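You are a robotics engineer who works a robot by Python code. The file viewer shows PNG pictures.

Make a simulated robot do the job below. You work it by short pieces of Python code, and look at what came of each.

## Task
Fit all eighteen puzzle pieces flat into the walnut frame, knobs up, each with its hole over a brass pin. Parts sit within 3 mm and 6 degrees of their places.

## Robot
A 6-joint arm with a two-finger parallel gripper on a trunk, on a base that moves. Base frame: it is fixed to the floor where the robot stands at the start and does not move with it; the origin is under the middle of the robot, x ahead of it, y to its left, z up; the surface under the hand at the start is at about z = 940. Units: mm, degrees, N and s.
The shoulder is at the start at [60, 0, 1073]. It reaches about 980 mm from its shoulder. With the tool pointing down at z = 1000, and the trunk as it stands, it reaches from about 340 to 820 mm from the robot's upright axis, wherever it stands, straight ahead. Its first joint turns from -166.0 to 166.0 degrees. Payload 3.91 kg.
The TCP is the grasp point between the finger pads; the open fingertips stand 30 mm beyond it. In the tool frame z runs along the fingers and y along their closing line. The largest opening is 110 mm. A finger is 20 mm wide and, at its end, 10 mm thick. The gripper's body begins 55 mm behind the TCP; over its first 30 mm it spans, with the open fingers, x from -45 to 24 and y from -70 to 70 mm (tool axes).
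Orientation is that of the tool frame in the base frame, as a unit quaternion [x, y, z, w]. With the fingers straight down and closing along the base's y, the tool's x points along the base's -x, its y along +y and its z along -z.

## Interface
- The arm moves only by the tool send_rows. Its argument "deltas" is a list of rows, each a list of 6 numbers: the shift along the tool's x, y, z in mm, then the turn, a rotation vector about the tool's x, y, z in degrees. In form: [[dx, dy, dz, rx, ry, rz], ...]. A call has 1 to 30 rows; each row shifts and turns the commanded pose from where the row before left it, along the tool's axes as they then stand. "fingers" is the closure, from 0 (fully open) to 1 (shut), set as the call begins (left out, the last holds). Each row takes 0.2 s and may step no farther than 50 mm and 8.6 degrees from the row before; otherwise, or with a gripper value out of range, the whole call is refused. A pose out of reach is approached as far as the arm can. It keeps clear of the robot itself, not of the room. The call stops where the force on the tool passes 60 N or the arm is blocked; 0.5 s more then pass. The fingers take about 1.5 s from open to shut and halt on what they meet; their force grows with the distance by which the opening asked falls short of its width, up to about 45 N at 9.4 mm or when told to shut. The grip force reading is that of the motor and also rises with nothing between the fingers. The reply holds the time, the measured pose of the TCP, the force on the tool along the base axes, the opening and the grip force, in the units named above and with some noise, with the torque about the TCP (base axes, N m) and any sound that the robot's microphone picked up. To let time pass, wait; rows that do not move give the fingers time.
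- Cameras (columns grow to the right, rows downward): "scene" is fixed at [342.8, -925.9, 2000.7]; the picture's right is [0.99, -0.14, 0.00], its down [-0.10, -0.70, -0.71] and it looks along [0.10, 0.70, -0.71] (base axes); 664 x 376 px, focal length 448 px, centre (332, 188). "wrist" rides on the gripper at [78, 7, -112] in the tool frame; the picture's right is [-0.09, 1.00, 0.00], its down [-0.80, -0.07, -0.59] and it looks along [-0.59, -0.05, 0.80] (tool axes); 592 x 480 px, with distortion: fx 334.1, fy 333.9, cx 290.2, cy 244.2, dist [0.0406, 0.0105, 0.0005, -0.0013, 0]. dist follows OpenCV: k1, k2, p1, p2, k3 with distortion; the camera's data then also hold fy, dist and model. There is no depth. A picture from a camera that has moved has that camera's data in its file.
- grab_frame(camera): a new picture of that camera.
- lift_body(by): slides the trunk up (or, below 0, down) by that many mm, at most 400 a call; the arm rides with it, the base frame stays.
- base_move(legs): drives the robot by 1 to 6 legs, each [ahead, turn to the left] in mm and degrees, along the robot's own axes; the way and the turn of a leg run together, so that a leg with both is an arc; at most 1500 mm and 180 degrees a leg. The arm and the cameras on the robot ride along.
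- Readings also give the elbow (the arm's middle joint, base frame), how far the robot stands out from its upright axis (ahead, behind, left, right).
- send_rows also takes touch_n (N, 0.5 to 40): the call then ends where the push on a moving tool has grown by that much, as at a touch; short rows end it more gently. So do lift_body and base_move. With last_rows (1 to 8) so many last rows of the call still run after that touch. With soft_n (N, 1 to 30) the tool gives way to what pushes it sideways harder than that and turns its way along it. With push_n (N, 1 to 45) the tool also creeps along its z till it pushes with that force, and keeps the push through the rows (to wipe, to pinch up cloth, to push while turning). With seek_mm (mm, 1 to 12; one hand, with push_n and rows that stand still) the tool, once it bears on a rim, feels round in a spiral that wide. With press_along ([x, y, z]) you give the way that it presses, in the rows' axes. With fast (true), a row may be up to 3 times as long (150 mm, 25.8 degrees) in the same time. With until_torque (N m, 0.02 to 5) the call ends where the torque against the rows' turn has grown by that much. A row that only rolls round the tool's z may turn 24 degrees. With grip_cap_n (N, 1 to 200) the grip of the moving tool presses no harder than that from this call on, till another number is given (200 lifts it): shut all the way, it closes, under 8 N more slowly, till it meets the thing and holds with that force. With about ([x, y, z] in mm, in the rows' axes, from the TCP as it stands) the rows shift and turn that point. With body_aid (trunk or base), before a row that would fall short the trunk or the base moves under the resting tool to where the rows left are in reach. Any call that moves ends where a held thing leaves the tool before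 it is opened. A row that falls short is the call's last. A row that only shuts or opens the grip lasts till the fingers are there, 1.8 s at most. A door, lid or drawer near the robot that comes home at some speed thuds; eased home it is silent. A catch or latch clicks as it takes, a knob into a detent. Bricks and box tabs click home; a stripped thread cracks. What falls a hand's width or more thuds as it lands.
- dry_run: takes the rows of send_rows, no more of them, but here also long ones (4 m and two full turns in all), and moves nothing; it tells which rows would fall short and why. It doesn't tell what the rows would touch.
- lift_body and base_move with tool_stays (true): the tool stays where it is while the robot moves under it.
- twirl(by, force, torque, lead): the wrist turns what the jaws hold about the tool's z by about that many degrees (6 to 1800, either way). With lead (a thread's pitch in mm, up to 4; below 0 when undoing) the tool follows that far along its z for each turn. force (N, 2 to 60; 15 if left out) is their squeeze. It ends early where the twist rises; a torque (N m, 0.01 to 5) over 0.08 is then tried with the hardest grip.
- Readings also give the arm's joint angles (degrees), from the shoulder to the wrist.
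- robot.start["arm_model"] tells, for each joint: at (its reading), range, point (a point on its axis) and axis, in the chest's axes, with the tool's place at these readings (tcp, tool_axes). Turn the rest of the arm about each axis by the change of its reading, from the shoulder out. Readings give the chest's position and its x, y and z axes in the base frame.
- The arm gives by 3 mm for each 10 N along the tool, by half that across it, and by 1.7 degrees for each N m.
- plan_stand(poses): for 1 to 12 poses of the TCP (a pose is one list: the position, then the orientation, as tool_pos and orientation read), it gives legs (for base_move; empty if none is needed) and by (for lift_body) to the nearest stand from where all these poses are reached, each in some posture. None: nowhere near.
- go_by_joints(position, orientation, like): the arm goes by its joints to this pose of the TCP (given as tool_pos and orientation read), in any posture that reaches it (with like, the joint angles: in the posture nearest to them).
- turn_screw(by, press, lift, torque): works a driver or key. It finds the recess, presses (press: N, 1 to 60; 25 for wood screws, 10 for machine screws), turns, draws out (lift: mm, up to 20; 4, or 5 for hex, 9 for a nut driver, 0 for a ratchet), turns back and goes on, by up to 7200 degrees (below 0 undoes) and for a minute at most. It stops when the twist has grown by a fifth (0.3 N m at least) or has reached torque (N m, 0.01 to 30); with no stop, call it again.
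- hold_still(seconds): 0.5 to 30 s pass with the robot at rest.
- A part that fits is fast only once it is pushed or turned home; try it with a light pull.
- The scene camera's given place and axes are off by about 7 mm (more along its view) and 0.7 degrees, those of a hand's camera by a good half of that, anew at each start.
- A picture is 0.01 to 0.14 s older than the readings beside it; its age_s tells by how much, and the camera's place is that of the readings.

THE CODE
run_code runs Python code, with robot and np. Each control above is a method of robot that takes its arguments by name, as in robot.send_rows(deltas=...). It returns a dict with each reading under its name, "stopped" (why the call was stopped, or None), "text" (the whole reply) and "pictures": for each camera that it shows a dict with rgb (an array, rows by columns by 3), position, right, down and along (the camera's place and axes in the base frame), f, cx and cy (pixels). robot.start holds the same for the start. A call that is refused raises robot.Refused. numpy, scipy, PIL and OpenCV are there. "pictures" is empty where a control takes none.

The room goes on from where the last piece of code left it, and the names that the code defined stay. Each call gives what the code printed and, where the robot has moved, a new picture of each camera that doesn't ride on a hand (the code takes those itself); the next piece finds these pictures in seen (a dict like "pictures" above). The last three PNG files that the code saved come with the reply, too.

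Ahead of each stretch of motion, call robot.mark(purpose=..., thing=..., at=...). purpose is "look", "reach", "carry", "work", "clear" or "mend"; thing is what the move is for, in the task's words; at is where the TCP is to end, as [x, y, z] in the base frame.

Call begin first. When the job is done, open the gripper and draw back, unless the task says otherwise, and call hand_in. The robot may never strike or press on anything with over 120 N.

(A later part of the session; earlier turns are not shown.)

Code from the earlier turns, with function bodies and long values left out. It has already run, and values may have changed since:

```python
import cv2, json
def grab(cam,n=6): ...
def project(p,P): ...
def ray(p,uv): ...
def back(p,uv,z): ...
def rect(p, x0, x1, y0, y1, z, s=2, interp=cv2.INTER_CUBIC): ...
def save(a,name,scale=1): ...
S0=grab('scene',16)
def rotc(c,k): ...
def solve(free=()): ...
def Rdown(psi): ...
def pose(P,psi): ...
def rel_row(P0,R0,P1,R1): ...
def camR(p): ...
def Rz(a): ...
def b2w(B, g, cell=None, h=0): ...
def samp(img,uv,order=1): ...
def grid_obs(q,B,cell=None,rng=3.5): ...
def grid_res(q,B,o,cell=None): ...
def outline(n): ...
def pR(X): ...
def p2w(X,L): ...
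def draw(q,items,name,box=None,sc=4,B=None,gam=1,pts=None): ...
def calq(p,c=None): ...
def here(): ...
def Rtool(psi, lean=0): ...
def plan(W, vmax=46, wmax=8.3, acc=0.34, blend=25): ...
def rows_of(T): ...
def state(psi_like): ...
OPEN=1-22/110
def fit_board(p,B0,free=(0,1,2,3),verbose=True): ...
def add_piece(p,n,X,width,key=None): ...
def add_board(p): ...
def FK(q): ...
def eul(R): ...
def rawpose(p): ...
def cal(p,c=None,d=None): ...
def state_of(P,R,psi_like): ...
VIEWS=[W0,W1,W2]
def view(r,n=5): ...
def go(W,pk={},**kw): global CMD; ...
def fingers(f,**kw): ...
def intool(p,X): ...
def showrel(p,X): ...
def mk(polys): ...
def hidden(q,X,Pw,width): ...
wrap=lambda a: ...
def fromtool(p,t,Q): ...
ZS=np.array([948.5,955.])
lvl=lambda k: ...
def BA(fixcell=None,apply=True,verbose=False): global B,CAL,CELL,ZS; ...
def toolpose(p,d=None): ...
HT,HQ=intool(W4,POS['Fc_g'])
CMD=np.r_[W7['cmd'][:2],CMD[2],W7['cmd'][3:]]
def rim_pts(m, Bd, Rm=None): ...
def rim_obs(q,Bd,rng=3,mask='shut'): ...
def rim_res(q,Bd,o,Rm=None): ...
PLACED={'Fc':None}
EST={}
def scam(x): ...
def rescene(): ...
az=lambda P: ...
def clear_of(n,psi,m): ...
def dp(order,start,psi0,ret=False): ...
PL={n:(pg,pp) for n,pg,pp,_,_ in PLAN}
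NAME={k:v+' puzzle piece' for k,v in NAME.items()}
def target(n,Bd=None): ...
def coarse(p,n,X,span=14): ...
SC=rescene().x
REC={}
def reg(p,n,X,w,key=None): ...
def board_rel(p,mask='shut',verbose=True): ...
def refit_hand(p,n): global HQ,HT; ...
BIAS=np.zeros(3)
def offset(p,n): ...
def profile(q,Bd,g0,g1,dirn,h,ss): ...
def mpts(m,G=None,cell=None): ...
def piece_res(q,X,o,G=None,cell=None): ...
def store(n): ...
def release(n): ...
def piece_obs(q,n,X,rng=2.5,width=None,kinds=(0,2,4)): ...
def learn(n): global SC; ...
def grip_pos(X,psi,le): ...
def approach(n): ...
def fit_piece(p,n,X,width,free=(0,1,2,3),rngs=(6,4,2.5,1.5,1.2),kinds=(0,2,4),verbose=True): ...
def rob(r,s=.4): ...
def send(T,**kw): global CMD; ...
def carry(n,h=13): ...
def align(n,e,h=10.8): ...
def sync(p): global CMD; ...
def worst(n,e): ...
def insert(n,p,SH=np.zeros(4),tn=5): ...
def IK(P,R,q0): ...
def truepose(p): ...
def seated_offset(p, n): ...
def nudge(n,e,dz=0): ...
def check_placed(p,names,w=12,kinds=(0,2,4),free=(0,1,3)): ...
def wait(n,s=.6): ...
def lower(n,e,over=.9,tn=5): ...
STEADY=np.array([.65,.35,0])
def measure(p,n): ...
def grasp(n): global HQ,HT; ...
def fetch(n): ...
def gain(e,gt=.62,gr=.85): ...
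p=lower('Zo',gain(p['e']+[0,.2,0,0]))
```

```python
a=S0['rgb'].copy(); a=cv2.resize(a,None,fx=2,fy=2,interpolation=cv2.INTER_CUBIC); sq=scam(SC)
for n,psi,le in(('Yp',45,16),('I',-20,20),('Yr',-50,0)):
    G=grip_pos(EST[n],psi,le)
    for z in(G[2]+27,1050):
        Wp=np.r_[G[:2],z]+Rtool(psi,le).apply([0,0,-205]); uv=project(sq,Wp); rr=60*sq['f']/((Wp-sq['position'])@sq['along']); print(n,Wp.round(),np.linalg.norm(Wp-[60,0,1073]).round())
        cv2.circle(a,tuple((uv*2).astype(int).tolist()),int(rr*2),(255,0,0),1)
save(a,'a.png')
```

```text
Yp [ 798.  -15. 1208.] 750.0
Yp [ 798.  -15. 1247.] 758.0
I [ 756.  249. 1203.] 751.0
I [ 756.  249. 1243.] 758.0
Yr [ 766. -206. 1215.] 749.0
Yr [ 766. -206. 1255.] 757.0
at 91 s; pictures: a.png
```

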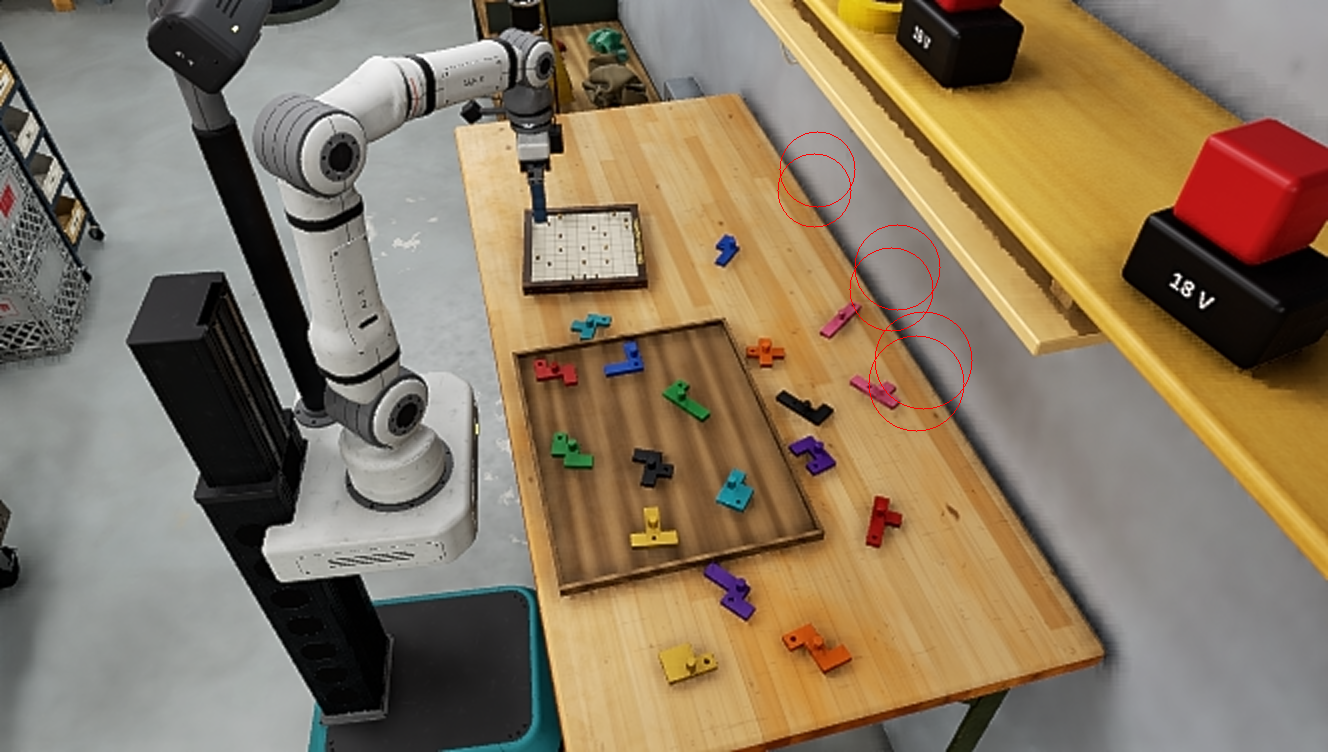

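```python
q=calq(REC['I']['hover'])
E=back(q,np.array([[150,658],[435,550],[690,455],[989,348]])/3+[130,60],939.5); print(E.round())
print(back(scam(SC),np.array([[1655,985],[1108,143]])/3,939.5).round())
for psi in(25,35,45):
    G=grip_pos(EST['Yp'],psi,16); print(psi,(G+Rtool(psi,16).apply([[-45,-70,-55],[-45,70,-55]])).round().tolist(),[round(clear_of('Yp',psi-130,m),1) for m in PLACED])
```

```text
[[937.  58. 940.]
 [922. 166. 940.]
 [913. 240. 940.]
 [906. 306. 940.]]
[[ 988. -458.  940.]
 [ 813. 1078.  940.]]
25 [[892.0, -25.0, 1049.0], [833.0, 102.0, 1049.0]] [np.float64(122.4), np.float64(150.1), np.float64(17.6), np.float64(66.1), np.float64(93.6), np.float64(173.1)]
35 [[900.0, -15.0, 1049.0], [820.0, 99.0, 1049.0]] [np.float64(119.0), np.float64(153.6), np.float64(21.0), np.float64(68.5), np.float64(91.7), np.float64(176.6)]
45 [[907.0, -4.0, 1049.0], [808.0, 95.0, 1049.0]] [np.float64(116.4), np.float64(156.1), np.float64(24.5), np.float64(71.8), np.float64(90.9), np.float64(175.2)]
at 91 s; pictures: none, as the robot has not moved
```

```python
PL['Yp']=(40,-90)
release('Zo'); p=fetch('Yp')
```

```text
fingers t 92.6 None at [450.41 452.79 997.01  44.32  -0.03] -0.21 F [-0.3, 0.1, -0.6] w 21.8 0.0
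 board d [ 0.19 -0.46  0.26  0.02] n 54 9 rms 0.53 sd [0.02 0.04 0.04 0.02]
  Zo off [0.23 0.59 0.   0.18] 20 0.06
rows 17 t 96.5 stop None at [ 839.62   27.03 1010.45   40.08   15.76] err [ 2.    1.5  -0.11  0.08 -0.24] -0.1 F [0.4, -0.8, -0.3] w 21.8 0.1 []
 fit Yp [840.75  28.95 949.24 -51.84] n 60 res 0.231 0.386
 vs scene [-1.1 -0.1  0.   0. ]
rows 4 t 97.7 stop None at [835.61  26.66 984.74  40.02  15.75] err [-0.23  1.62  1.19  0.02 -0.25] -0.14 F [-0.1, -0.2, 0.2] w 21.8 0.0 []
   in tool [ 3.46 -1.64 36.06] [-91.65  15.75   0.15]
fingers t 99.1 None at [836.06  26.71 984.76  40.04  15.68] -0.11 F [-1.1, 0.0, 1.6] w 11.8 25.7
 fit Yp [841.33  30.86 949.1  -51.5 ] n 40 res 0.258 0.334
   in tool [ 3.18 -0.14 36.14] [-91.57  15.68   0.12]
 fit Yp [841.44  31.01 948.91 -51.5 ] n 40 res 0.239 0.325
rows 24 t 104.3 stop  at [ 432.22  593.1  1013.09  -90.53   16.06] err [-0.31  0.92  1.46  0.28  0.06] F [-0.4, 0.1, -0.6] M [-0.02, 0.01, 0.0] w 11.8 []
 in-hand refit [-0.4  -0.23  0.15 -0.4 ] this picture alone [-0.18 -0.04 -0.17] 40 0.16
 board d [-0.23 -0.48 -0.39 -0.06] n 56 30 rms 0.5 sd [0.05 0.06 0.06 0.03]
 offset to place [  0.61  -1.52 -15.01   0.06] tilt [-0.39 -0.28]
  Lg off [-1.    0.59  0.   -3.85] 12 0.74
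  I off [-0.25  0.29  0.   -0.07] 27 0.08
  Nb off [ 0.14 -0.2   0.   -0.97] 30 0.33
at 104 s; pictures: scene, c.png, b.png, a.png
```

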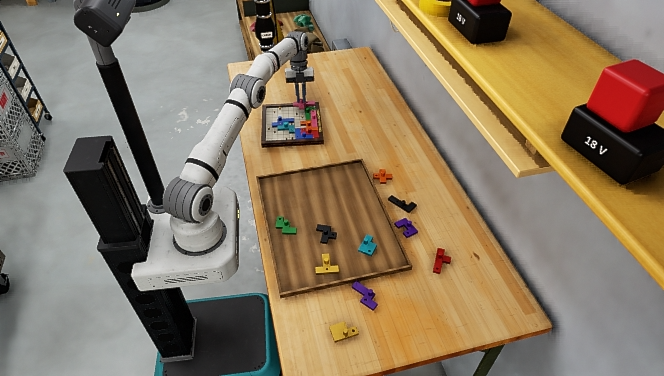

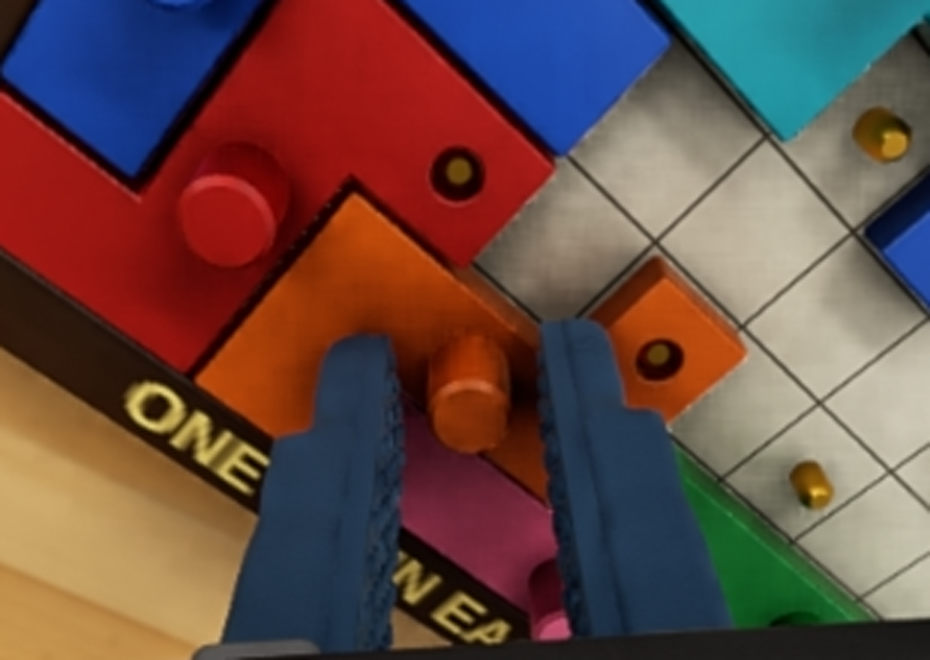

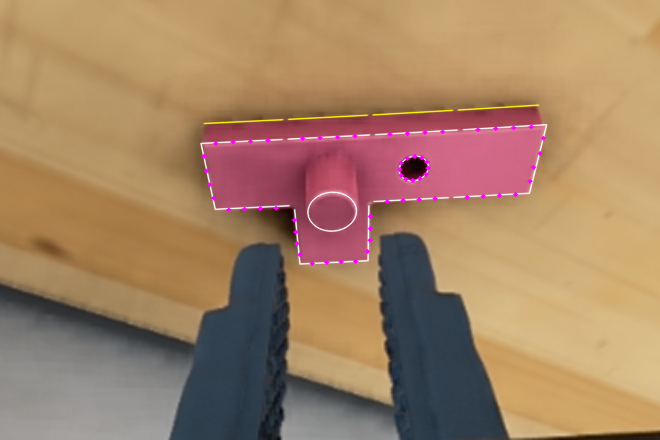

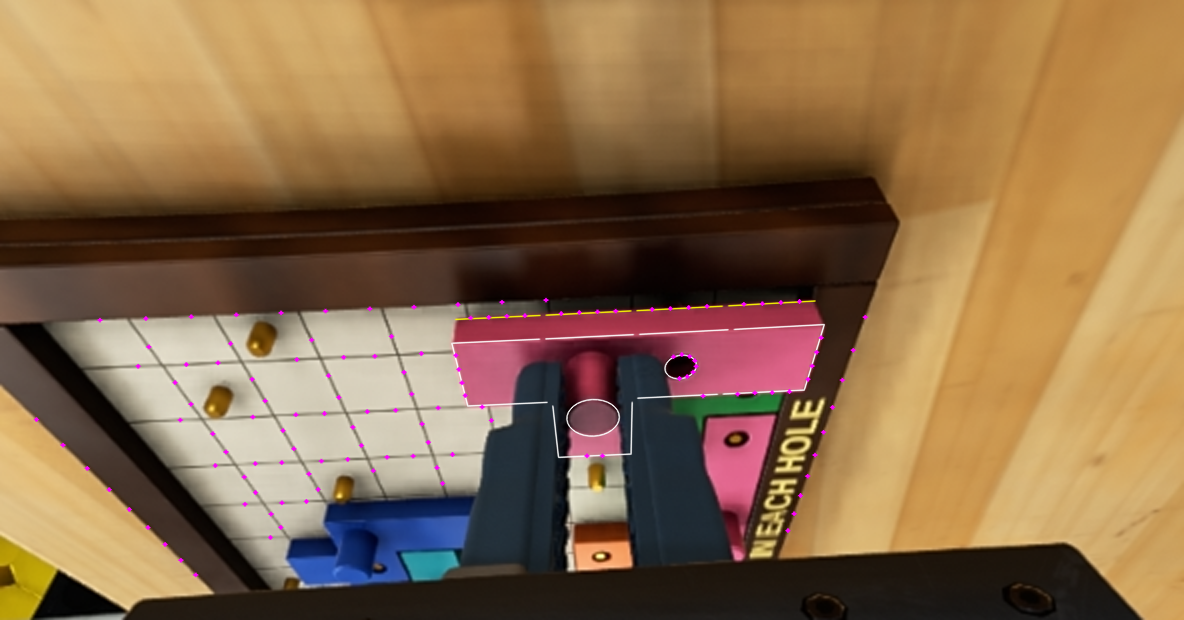

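```python
p=lower('Yp',gain(p['e']+[0,.2,0,0],gr=.9));
```

```text
radial/tangential -0.79 -1.22
rows 7 t 105.9 stop stopped in row 5: the force on the tool changed by at [ 432.98  592.66 1007.28  -90.74   16.08] err [ 0.19  1.49 11.55  0.02  0.08] F [-0.5, -0.7, 1.7] M [-0.01, -0.01, 0.0] w 11.8 []
 board d [ 0.21 -0.8  -0.01  0.03] n 58 24 rms 0.5 sd [0.05 0.06 0.06 0.03]
 offset to place [ 0.15 -1.31 -8.82  0.36] tilt [-0.41 -0.3 ]
 moved in hand [-0.1   0.15  0.  ] 40
at 106 s; pictures: scene, b.png
```

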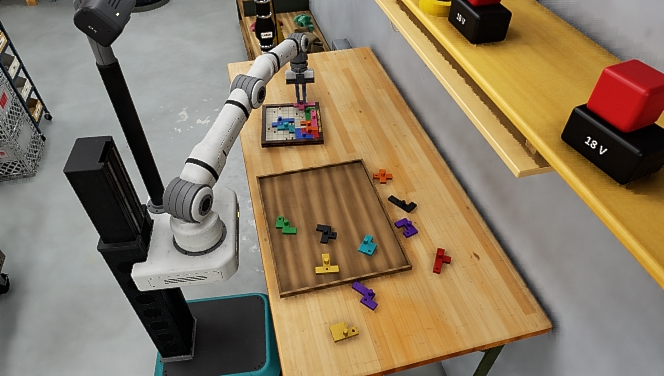

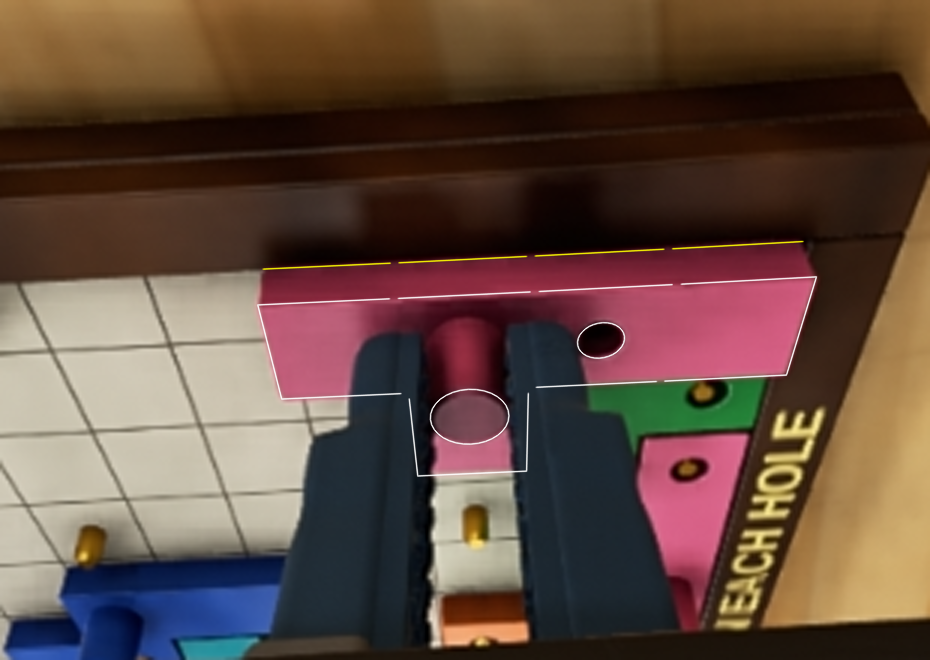

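```python
e=p['e']+[0,.1,0,0]
p=send([CMD+[e[0]*.3,e[1]*.3,1.3,e[3]*.3,0],CMD+[e[0],e[1],1.3,e[3]*.8,0],CMD+[e[0],e[1],1.0,e[3]*.8,0]]); e=offset(p,'Yp')
```

```text
rows 3 t 106.8 stop  at [ 431.93  591.95 1009.16  -90.29   16.11] err [-1.01  1.99  0.89  0.17  0.11] F [-0.4, -0.3, -0.8] M [0.0, 0.02, 0.0] w 11.8 []
 board d [-0.77 -0.6   0.12 -0.01] n 56 27 rms 0.5 sd [0.05 0.06 0.06 0.03]
 offset to place [  0.26  -0.42 -10.57  -0.12] tilt [-0.43 -0.25]
at 107 s; pictures: scene
```

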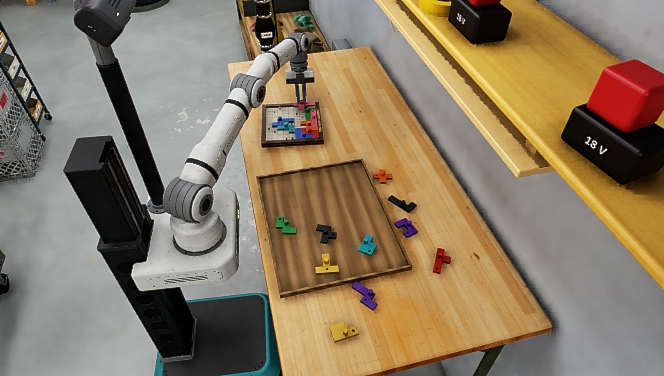

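```python
p=lower('Yp',np.array([.1,-.3,e[2],0]));
```

```text
rows 6 t 108.3 stop  at [432.02 590.09 997.49 -90.24  16.15] err [-1.01  0.43  0.69  0.22  0.15] F [0.2, 1.4, 2.5] M [-0.06, 0.05, 0.02] w 11.8 []
 board d [-0.02 -0.84 -0.93 -0.01] n 59 22 rms 0.55 sd [0.05 0.06 0.05 0.03]
 offset to place [ 0.88  1.23  0.04 -0.17] tilt [-0.47 -0.3 ]
 moved in hand [-0.05  0.23 -0.06] 40
at 108 s; pictures: scene, b.png
```

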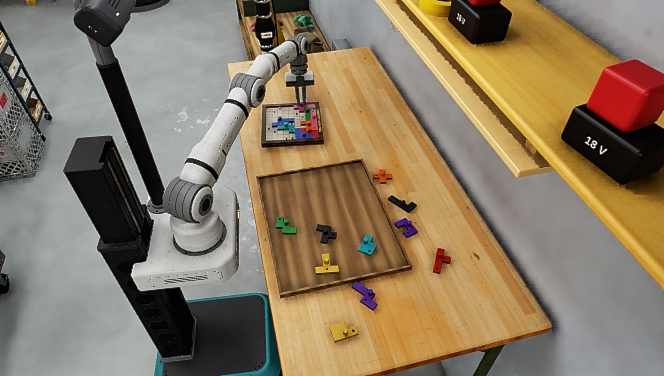

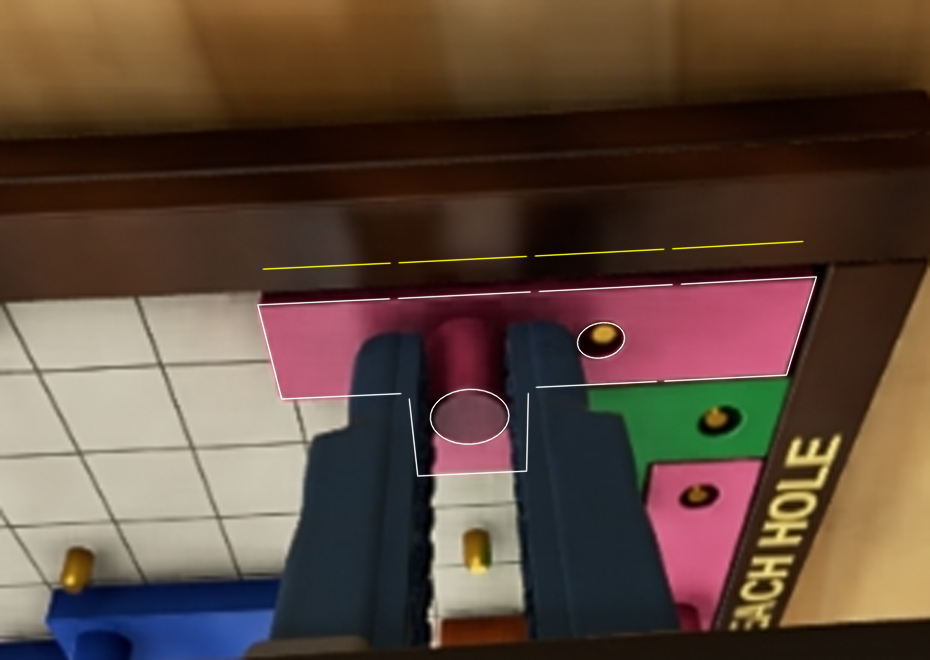

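```python
check_placed(p,['I','Yp'])
p=nudge('Yp',np.array([.9,1.15,0,-.1]),.5); check_placed(p,['I','Yp']); draw(calq(p),[],'b.png',box=[200,450,130,270],sc=5);
```

```text
I off [-0.14  0.39  0.    0.08] 25 0.08
  Yp off [-0.86 -1.    0.   -0.17] 40 0.11
rows 2 t 109.2 stop  at [433.22 591.77 997.6  -90.36  16.23] err [-0.72  0.97  0.3   0.2   0.23] F [0.0, -2.7, 3.7] M [-0.07, 0.0, 0.0] w 11.8 []
 board d [ 0.36 -0.16 -0.64 -0.05] n 60 23 rms 0.54 sd [0.05 0.06 0.05 0.03]
 offset to place [ 0.19  0.25  0.22 -0.08] tilt [-0.56 -0.23]
  I off [-0.17  0.27  0.    0.07] 25 0.1
  Yp off [-0.23  0.06  0.   -0.36] 40 0.15
at 109 s; pictures: scene, b.png
```

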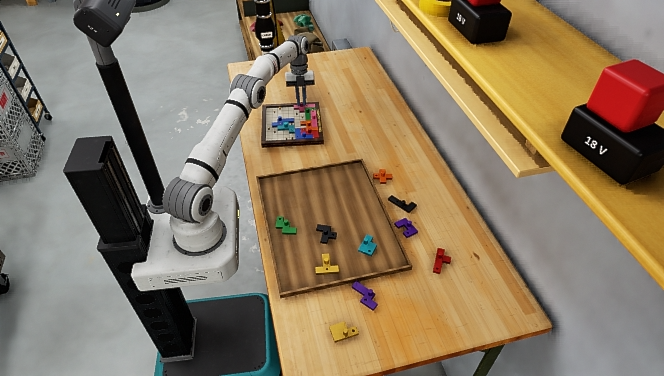

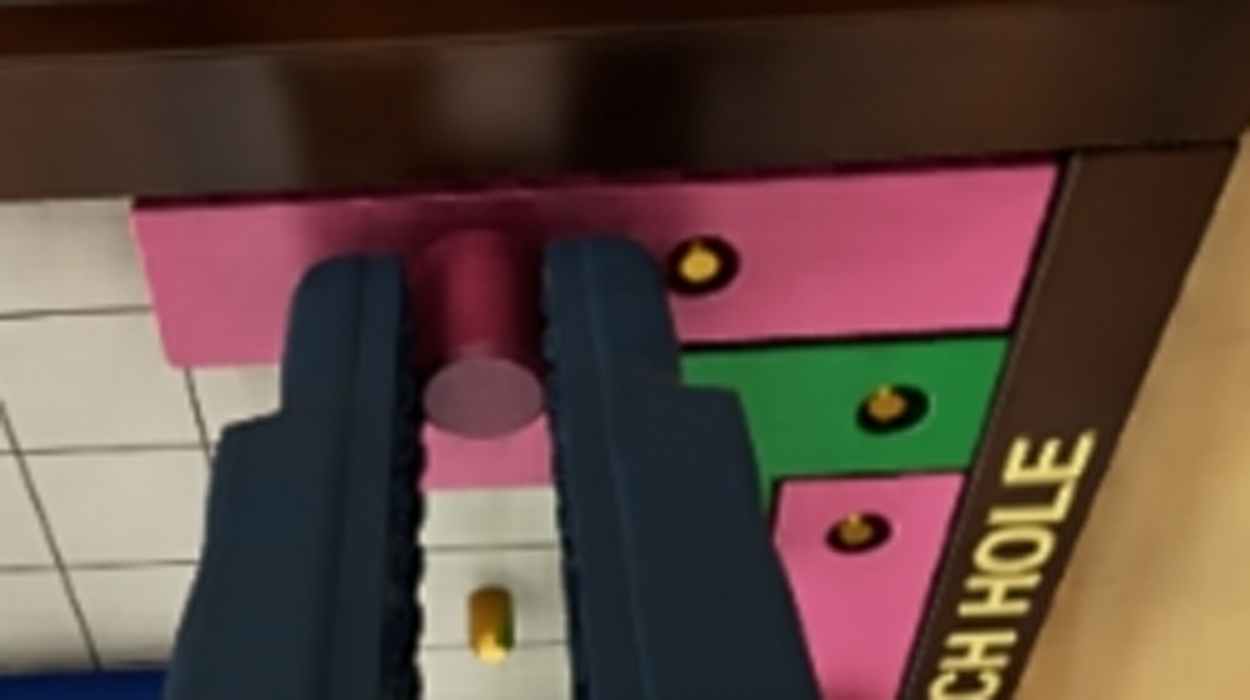

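```python
STEADY=np.array([.3,.8,.4])
def carry(n,h=13):
    Xg=REC[n]['Xg']; T=target(n); psi=state_of(*toolpose(REC[n]['grip']),CMD[3])[0][3]+T[3]-Xg[3]; psi=PL[n][1]+wrap(psi-PL[n][1]); le=CMD[4]
    Pp=T[:3]-Rtool(psi,le).apply(HT+BIAS); psi-=.15
    robot.mark(purpose='carry',thing=NAME[n],at=Pp.round(1).tolist()); Pp=Pp-STEADY
    at=lambda z:[Pp[0],Pp[1],Pp[2]+z,psi,le]; dp_=np.clip((psi-CMD[3])*.08,-8,8)
    W=[CMD,CMD+[0,0,22,0,0],[CMD[0],CMD[1],1052,CMD[3]+dp_,le],at(62),at(h+7)]
    for acc,wm,vm in((.26,8.3,46),(.3,8.55,49),(.4,8.55,49)):
        Tr=list(plan(W,acc=acc,blend=35,wmax=wm,vmax=vm)[1:])+[at(h+3.8),at(h+1.5),at(h)]
        if len(Tr)<=30: break
    d=robot.dry_run(deltas=rows_of(np.array([CMD]+Tr)))['text']; assert 'every row' in d,d
    p=send(Tr)
    o=refit_hand(p,n); offset(p,n); REC[n]['over']=p
    draw(calq(p),[(n,fromtool(p,HT,HQ))],'a.png',box=[0,592,0,310],sc=2,pts=np.vstack([o[:,5:7],p['go'][:,2:4],p['ro'][:,5:7]]))
    return p
release('Yp'); p=fetch('W')
```

```text
fingers t 110.1 None at [433.21 591.72 997.79 -90.35  16.17] 0.11 F [-0.4, -0.2, 0.0] w 22.0 0.1
 board d [ 0.25 -0.38 -0.06 -0.03] n 62 23 rms 0.54 sd [0.04 0.06 0.05 0.03]
  Yp off [-0.19  0.08  0.   -0.71] 22 0.18
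rows 18 t 114.1 stop None at [ 337.2   -32.2  1016.78 -124.51   -0.04] err [ 4.94 -2.5   1.62  0.49 -0.04] -0.2 F [0.0, -0.5, -0.5] w 22.0 0.1 []
 fit W [331.52 -29.92 954.1   -9.2 ] n 47 res 0.154 0.215
 vs scene [-0.5 -0.1  0.   0.6]
rows 4 t 115.4 stop None at [ 333.74  -31.45  987.77 -124.6     0.06] err [ 2.89 -0.04  0.51  0.4   0.06] -0.17 F [-0.8, -0.6, -0.4] w 22.0 0.0 []
   in tool [ 0.45 -2.86 33.12] [115.96   0.06   0.17]
Traceback (most recent call last):
  File "code61", line 17, in <module>
    release('Yp'); p=fetch('W')
                     ~~~~~^^^^^
  File "code52", line 20, in fetch
    approach(n); grasp(n); learn(n); p=carry(n); store(n); check_placed(p,list(PLACED)); return p
                 ~~~~~^^^
  File "code52", line 15, in grasp
    t,_=intool(p,X); assert abs(t[1])<2.5 and not p['rd']['stopped'] and p['rd']['force'][2]<4
                            ^^^^^^^^^^^^^^^^^^^^^^^^^^^^^^^^^^^^^^^^^^^^^^^^^^^^^^^^^^^^^^^^^^
AssertionError
at 115 s; pictures: scene, c.png, b.png
```

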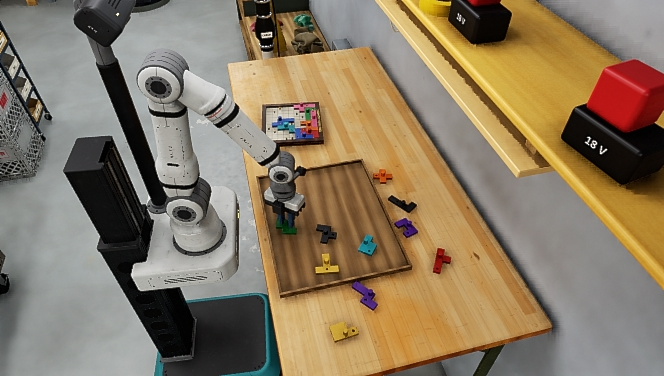

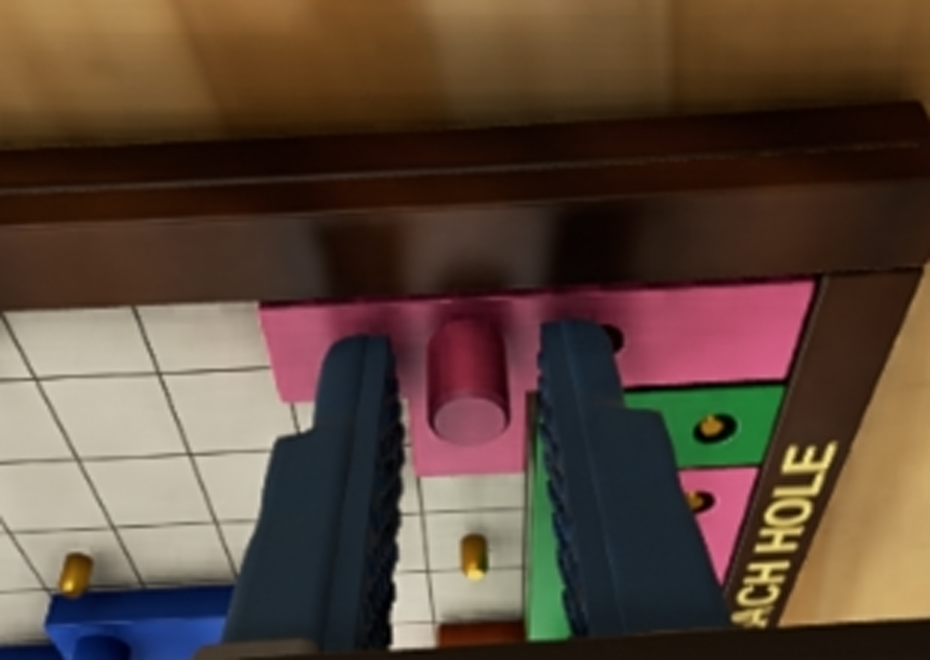

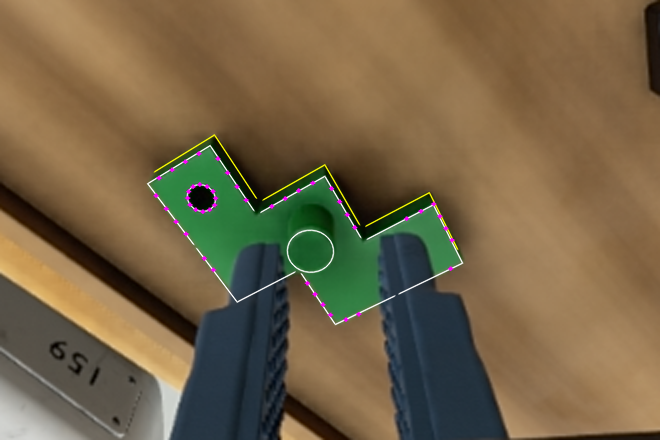

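```python
n='W'; R_=REC[n]
CMD=CMD+[2.7,.2,.45,.32,0]; STEADY=np.zeros(3)
def shut(n,X):
    global HT,HQ
    R_=REC[n]; d=np.r_[(X[:2]-toolpose(R_['down'])[0][:2])*.9,0,0,0]
    if CMD[4]==0 and np.linalg.norm(d)>1.3: p=send([CMD+d]*3,fingers=1.0)
    else: p=fingers(1.0)
    assert 10.5<p['rd']['grip_width']<13
    X,o=fit_piece(p,n,X,12,free=(0,1,3),rngs=(4,3,2,1.5)); showrel(p,X); Xf,_=fit_piece(p,n,X,12,rngs=(1.5,))
    R_.update(grip=p,Xg=X,og=o); HT,HQ=intool(p,X)
def grasp(n):
    R_=REC[n]; X=R_['X'].copy(); X[2]=ZS[lvl(n)]; X,o=fit_piece(R_['hover'],n,X,22,free=(0,1,3),rngs=(2.5,1.5),verbose=False)
    G=np.r_[grip_pos(X,CMD[3],CMD[4])-.5*(toolpose(R_['hover'])[0]-CMD[:3]),CMD[3:]]
    W=[G] if np.linalg.norm((G-CMD)[:2])<3 else [G+[0,0,16,0,0],G]
    p=go(W,pk=dict(vmax=14,acc=.4,blend=6))
    X,o=fit_piece(p,n,X,22,free=(0,1,3),rngs=(3,2,1.5),verbose=False); showrel(p,X); R_['down']=p; R_['Xd']=X
    t,_=intool(p,X); assert abs(t[1])<4 and not p['rd']['stopped'] and p['rd']['force'][2]<4
    shut(n,X)
shut('W',R_['Xd']); learn('W'); p=carry('W'); store('W'); check_placed(p,list(PLACED));
```

```text
fingers t 116.4 None at [ 333.77  -31.89  988.35 -124.53    0.06] -0.1 F [0.0, 0.0, -0.1] w 11.9 26.8
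 fit W [333.64 -31.77 954.66 -10.39] n 37 res 0.12 0.335
   in tool [ 0.06 -0.12 33.68] [114.14   0.06   0.1 ]
 fit W [333.24 -32.04 953.72 -10.39] n 37 res 0.185 0.257
rows 30 t 122.7 stop  at [ 358.55  411.89 1009.3    63.45   -0.13] err [-0.81  0.18 -0.4   0.09 -0.13] F [0.4, 0.3, -0.7] M [-0.03, 0.01, 0.03] w 11.9 []
 in-hand refit [-0.12 -0.09 -0.42  0.01] this picture alone [0.07 0.03 0.  ] 41 0.2
 board d [-0.25  0.01 -0.47  0.09] n 37 26 rms 0.36 sd [0.03 0.05 0.07 0.02]
 offset to place [  0.54  -0.2  -12.65   0.15] tilt [-0.18  0.04]
  Zr off [0.51 0.36 0.   0.55] 51 0.2
  Nb off [-0.37 -0.04  0.    0.88] 29 0.14
  V off [ 0.34 -0.37  0.   -0.23] 39 0.16
  Zo off [0.49 0.68 0.   0.07] 13 0.12
at 123 s; pictures: scene, a.png
```

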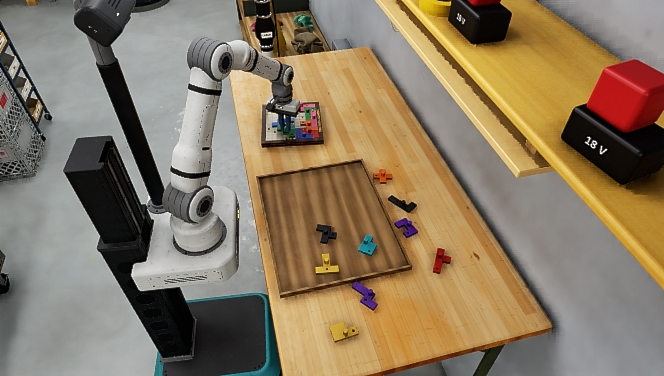

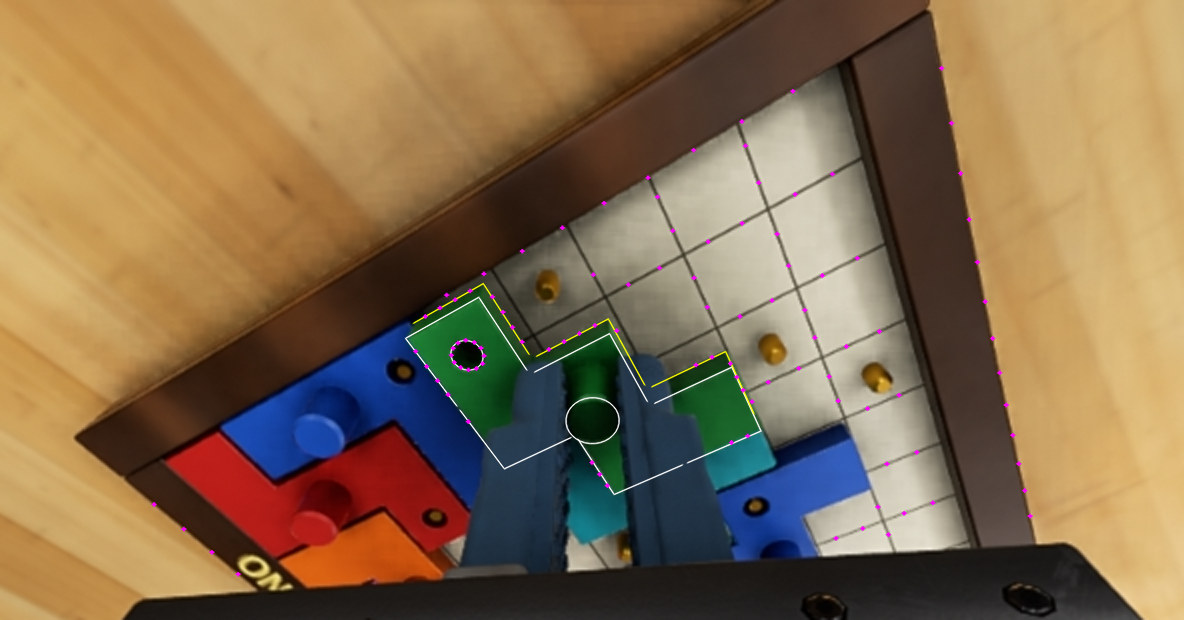

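```python
print(CMD); CMD[4]=0
p=lower('W',gain(p['e']+[-.1,0,0,0]));
```

```text
[ 359.36566024  411.7097026  1009.69731978   63.3638597     0.        ]
 radial/tangential 0.09 -0.47
rows 6 t 124.2 stop  at [359.47 410.71 996.71  63.43   0.07] err [-0.17 -0.89  0.57 -0.05  0.07] F [-1.3, 1.6, 2.2] M [0.11, 0.03, 0.03] w 11.9 []
 board d [ 0.12 -0.02 -0.15  0.05] n 33 21 rms 0.37 sd [0.04 0.05 0.07 0.03]
 offset to place [-0.06  0.83  0.26  0.12] tilt [0.04 0.05]
 moved in hand [-0.18 -0.01  2.18] 38
at 124 s; pictures: scene, b.png
```

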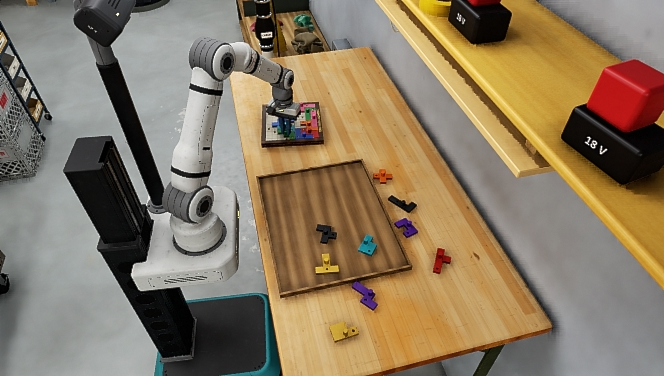

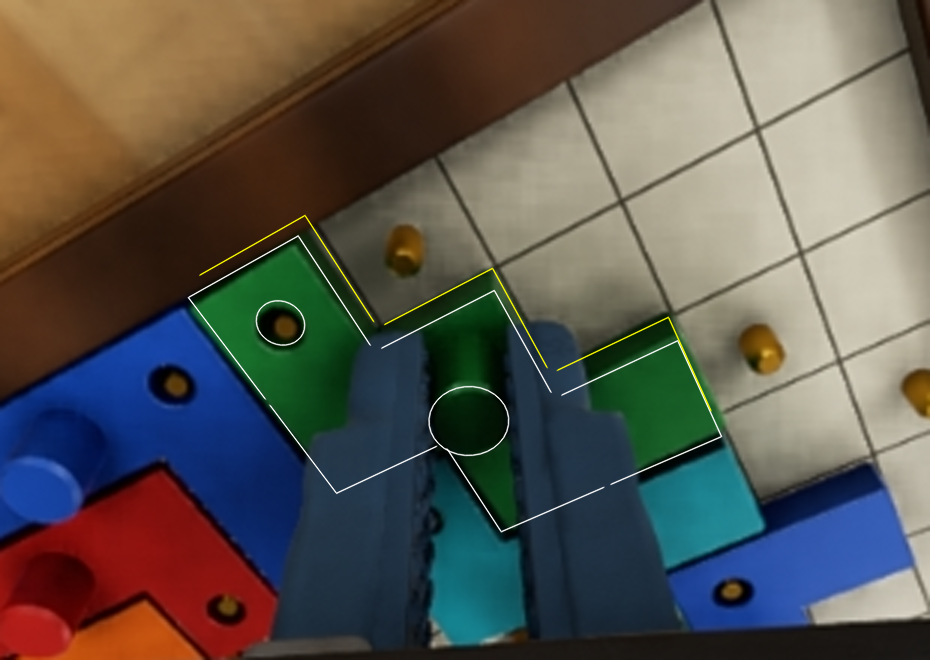

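```python
def seatfit(p,n):
    global HT,HQ
    if 'Bv' not in p: board_rel(p)
    Xh=fromtool(p,HT,HQ); T=target(n,p['Bv']); X=Xh[:4].copy(); hz=X[2]-T[2]
    if abs(hz)<.8: X[2]=T[2]+max(hz,0)*.5
    X,o=fit_piece(p,n,X,12,free=(0,1,3),rngs=(3,2,1.4),kinds=(0,2,4),verbose=False); e=T-X; e[3]=wrap(e[3]); e[2]=-hz
    print(' seat fit e',e.round(2),'worst',worst(n,e).round(2),len(o),np.median(abs(piece_res(calq(p),X,o))).round(2))
    draw(calq(p),[(n,X)],'b.png',box=[140,450,70,290],sc=3,pts=o[:,5:7],gam=.8); p['es']=e
    return e
def nudge(n,e,dz=0):
    d=np.array([e[0],e[1],dz,e[3],0]); p=send([CMD+d*.5,CMD+d,CMD+d]); board_rel(p); seatfit(p,n); REC[n]['seat']=p; return p
e=seatfit(p,'W'); p=nudge('W',e+[-.15,.2,0,0],.3)
```

```text
seat fit e [ 0.22  0.93  0.26 -2.02] worst 1.97 39 0.11
rows 3 t 124.9 stop  at [360.27 412.54 997.    61.55   0.12] err [ 0.56 -0.2   0.55  0.09  0.12] F [-0.7, -2.4, 3.2] M [0.01, 0.0, 0.04] w 11.9 []
 board d [ 0.84  0.1   0.16 -0.02] n 33 21 rms 0.44 sd [0.03 0.05 0.07 0.03]
 seat fit e [ 0.11 -0.78  0.28 -0.34] worst 0.92 36 0.14
at 125 s; pictures: scene, b.png
```

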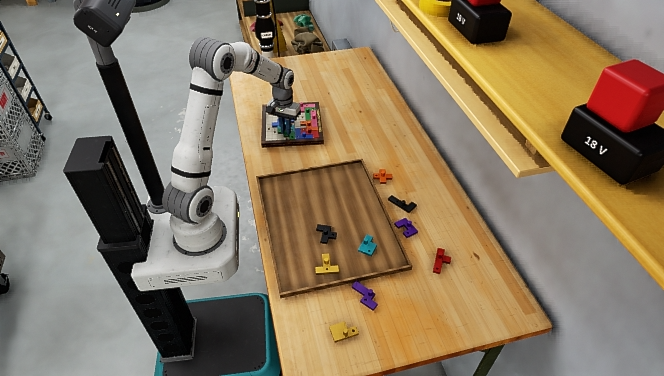

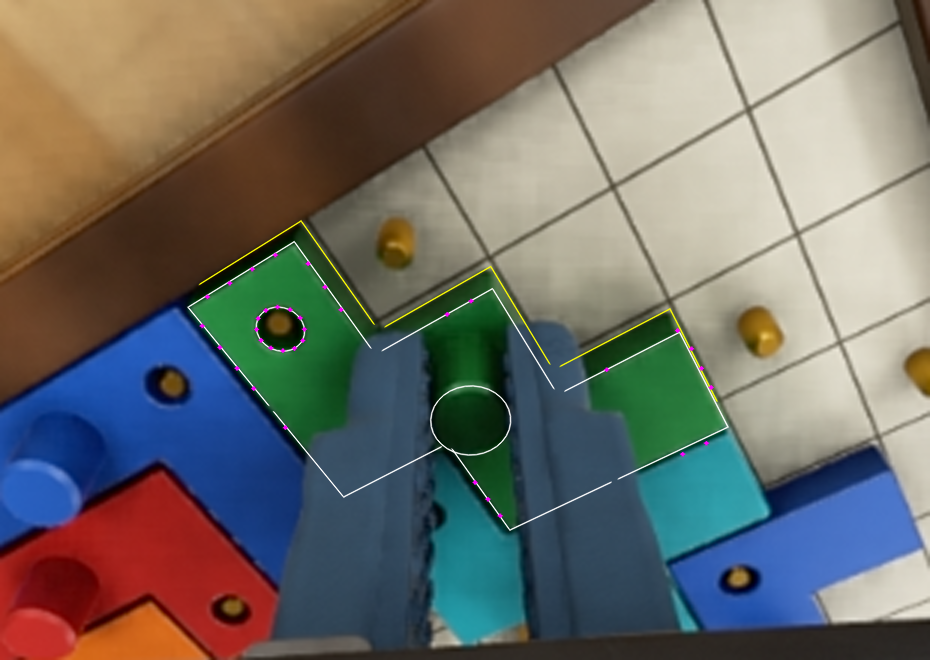

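```python
def release(n):
    robot.mark(purpose='clear',thing=NAME[n],at=[round(CMD[0],1),round(CMD[1],1),round(CMD[2]+40,1)])
    F=np.array(VIEWS[-1]['rd']['force'][:2])
    p=send([CMD+np.r_[F*.15,0,0,0]]*3,fingers=OPEN) if np.linalg.norm(F)>1.8 else fingers(OPEN)
    assert p['rd']['grip_width']>18
    board_rel(p,'open'); X,o=check_placed(p,[n],22); PLACED[n]=X-target(n,p['Bv']); REC[n]['rel']=p
    draw(calq(p),[],'c.png',box=[140,450,70,290],sc=2)
release('W'); p=fetch('T')
```

```text
rows 3 t 125.9 stop  at [357.93 411.34 995.97  61.48   0.12] err [-1.68 -1.03 -0.48  0.02  0.12] F [0.1, -0.1, -0.3] M [0.01, 0.01, -0.03] w 21.4 []
 board d [-0.57 -0.32 -0.37  0.01] n 34 21 rms 0.39 sd [0.03 0.05 0.07 0.03]
  W off [-0.45  0.45  0.    0.89] 38 0.15
rows 18 t 129.9 stop None at [ 433.8  -188.42 1011.74   64.5     0.12] err [-2.52 -0.29 -3.42 -0.5   0.12] 0.17 F [0.4, 0.5, 0.1] w 21.4 0.1 []
 fit T [ 435.92 -188.85  955.22   -2.44] n 50 res 0.163 0.215
 vs scene [-0.3 -0.6  0.   0.4]
rows 4 t 131.1 stop None at [ 435.67 -189.45  988.16   64.99    0.08] err [-1.65 -0.92 -1.71 -0.01  0.08] 0.08 F [0.5, -0.3, 0.4] w 21.4 0.1 []
   in tool [-1.28 -0.47 33.5 ] [-67.63   0.08  -0.08]
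fingers t 132.0 None at [ 435.8  -189.6   987.6    64.97    0.01] 0.09 F [-0.3, 1.4, 0.3] w 11.8 26.7
 fit T [ 436.09 -188.69  954.66   -2.44] n 42 res 0.251 0.271
   in tool [-0.94  0.08 32.94] [-67.41   0.01  -0.09]
 fit T [ 435.95 -188.86  955.2    -2.39] n 42 res 0.229 0.271
rows 24 t 137.3 stop  at [ 409.54  520.59 1007.72  154.64    0.06] err [ 0.51  0.67 -1.23 -0.28  0.06] F [0.9, 0.2, -0.7] M [0.01, 0.0, 0.01] w 11.8 []
 in-hand refit [-0.04 -0.14  0.32 -0.  ] this picture alone [ 0.07 -0.03 -0.04] 42 0.13
 board d [-0.07 -0.29 -0.5  -0.01] n 28 14 rms 0.73 sd [0.04 0.03 0.05 0.02]
 offset to place [ -0.71  -1.   -12.58   0.42] tilt [ 0.2  -0.04]
  Fc off [-0.3   0.07  0.    0.05] 52 0.07
  Zr off [0.21 0.32 0.   0.23] 29 0.06
  Lg off [-0.1  -0.    0.   -0.22] 57 0.25
  I off [-0.32  0.41  0.   -0.01] 40 0.23
  Nb off [-0.21 -0.11  0.    0.43] 34 0.14
  V off [-0.03 -0.35  0.   -0.12] 22 0.06
  Zo off [ 0.24  0.42  0.   -0.07] 36 0.2
  Yp off [-0.46  0.24  0.   -0.12] 53 0.19
  W off [-0.21  0.61  0.    0.67] 36 0.12
at 137 s; pictures: scene, c.png, b.png, a.png
```

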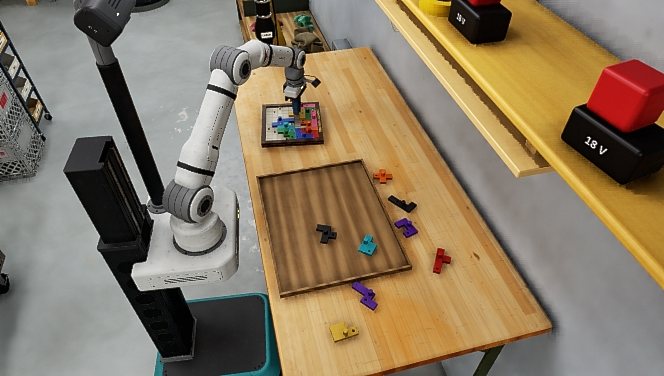

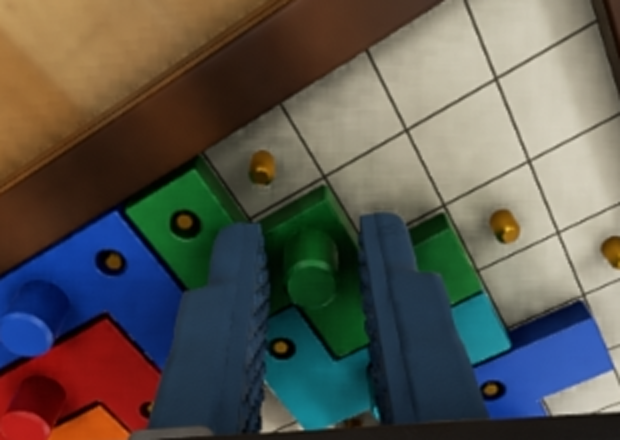

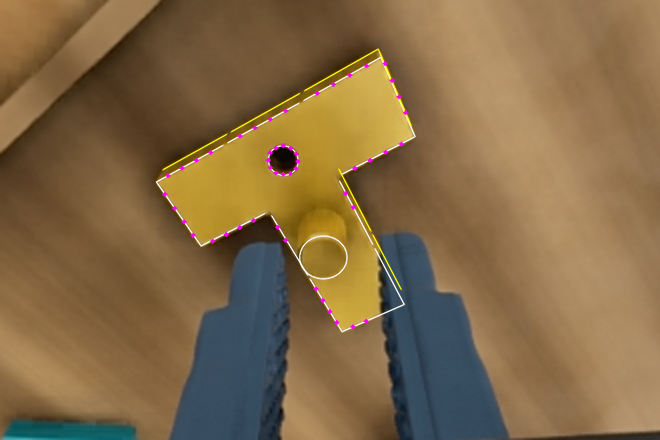

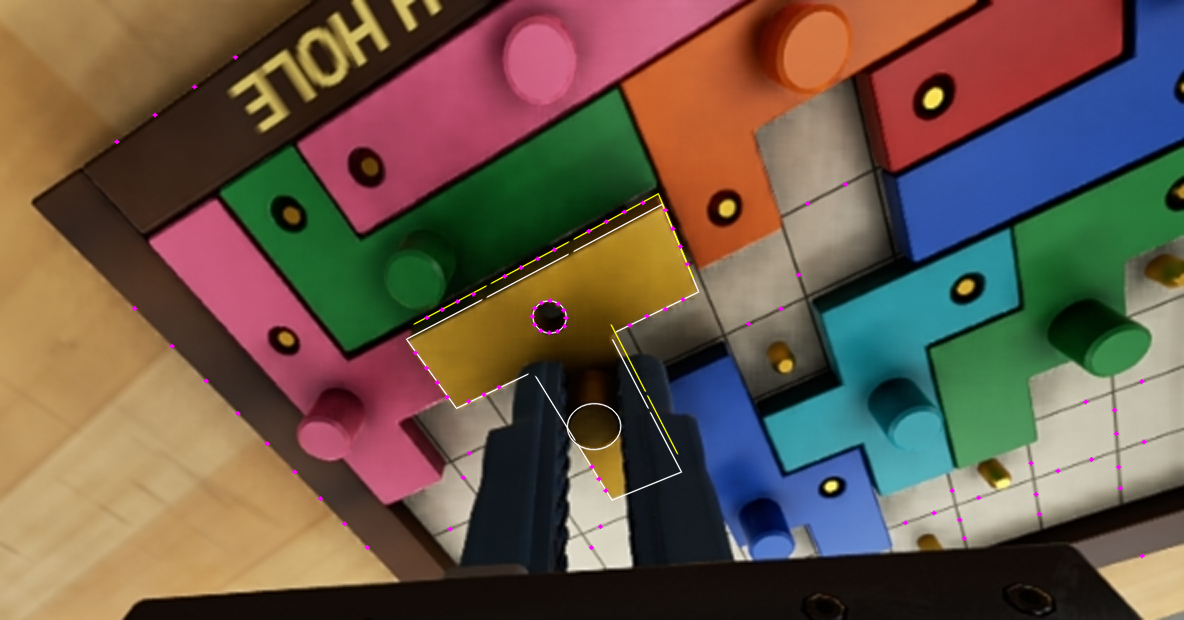

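```python
p=lower('T',gain(p['e']+[-.2,.25,0,0],.55,.7)); e=seatfit(p,'T')
```

```text
radial/tangential -1.13 0.34
rows 6 t 138.8 stop  at [409.15 519.67 995.4  155.09   0.05] err [ 0.72  0.3  -0.07 -0.17  0.05] F [1.1, -0.3, 3.1] M [-0.04, 0.03, -0.01] w 11.8 []
 board d [-0.36 -0.22 -0.69 -0.02] n 21 12 rms 0.62 sd [0.04 0.03 0.04 0.02]
 offset to place [-0.6   0.   -0.45 -0.03] tilt [ 0.19 -0.04]
 moved in hand [-0.15  0.03  0.15] 42
 seat fit e [-0.38 -0.1  -0.45 -0.2 ] worst 0.49 42 0.09
at 139 s; pictures: scene, b.png
```

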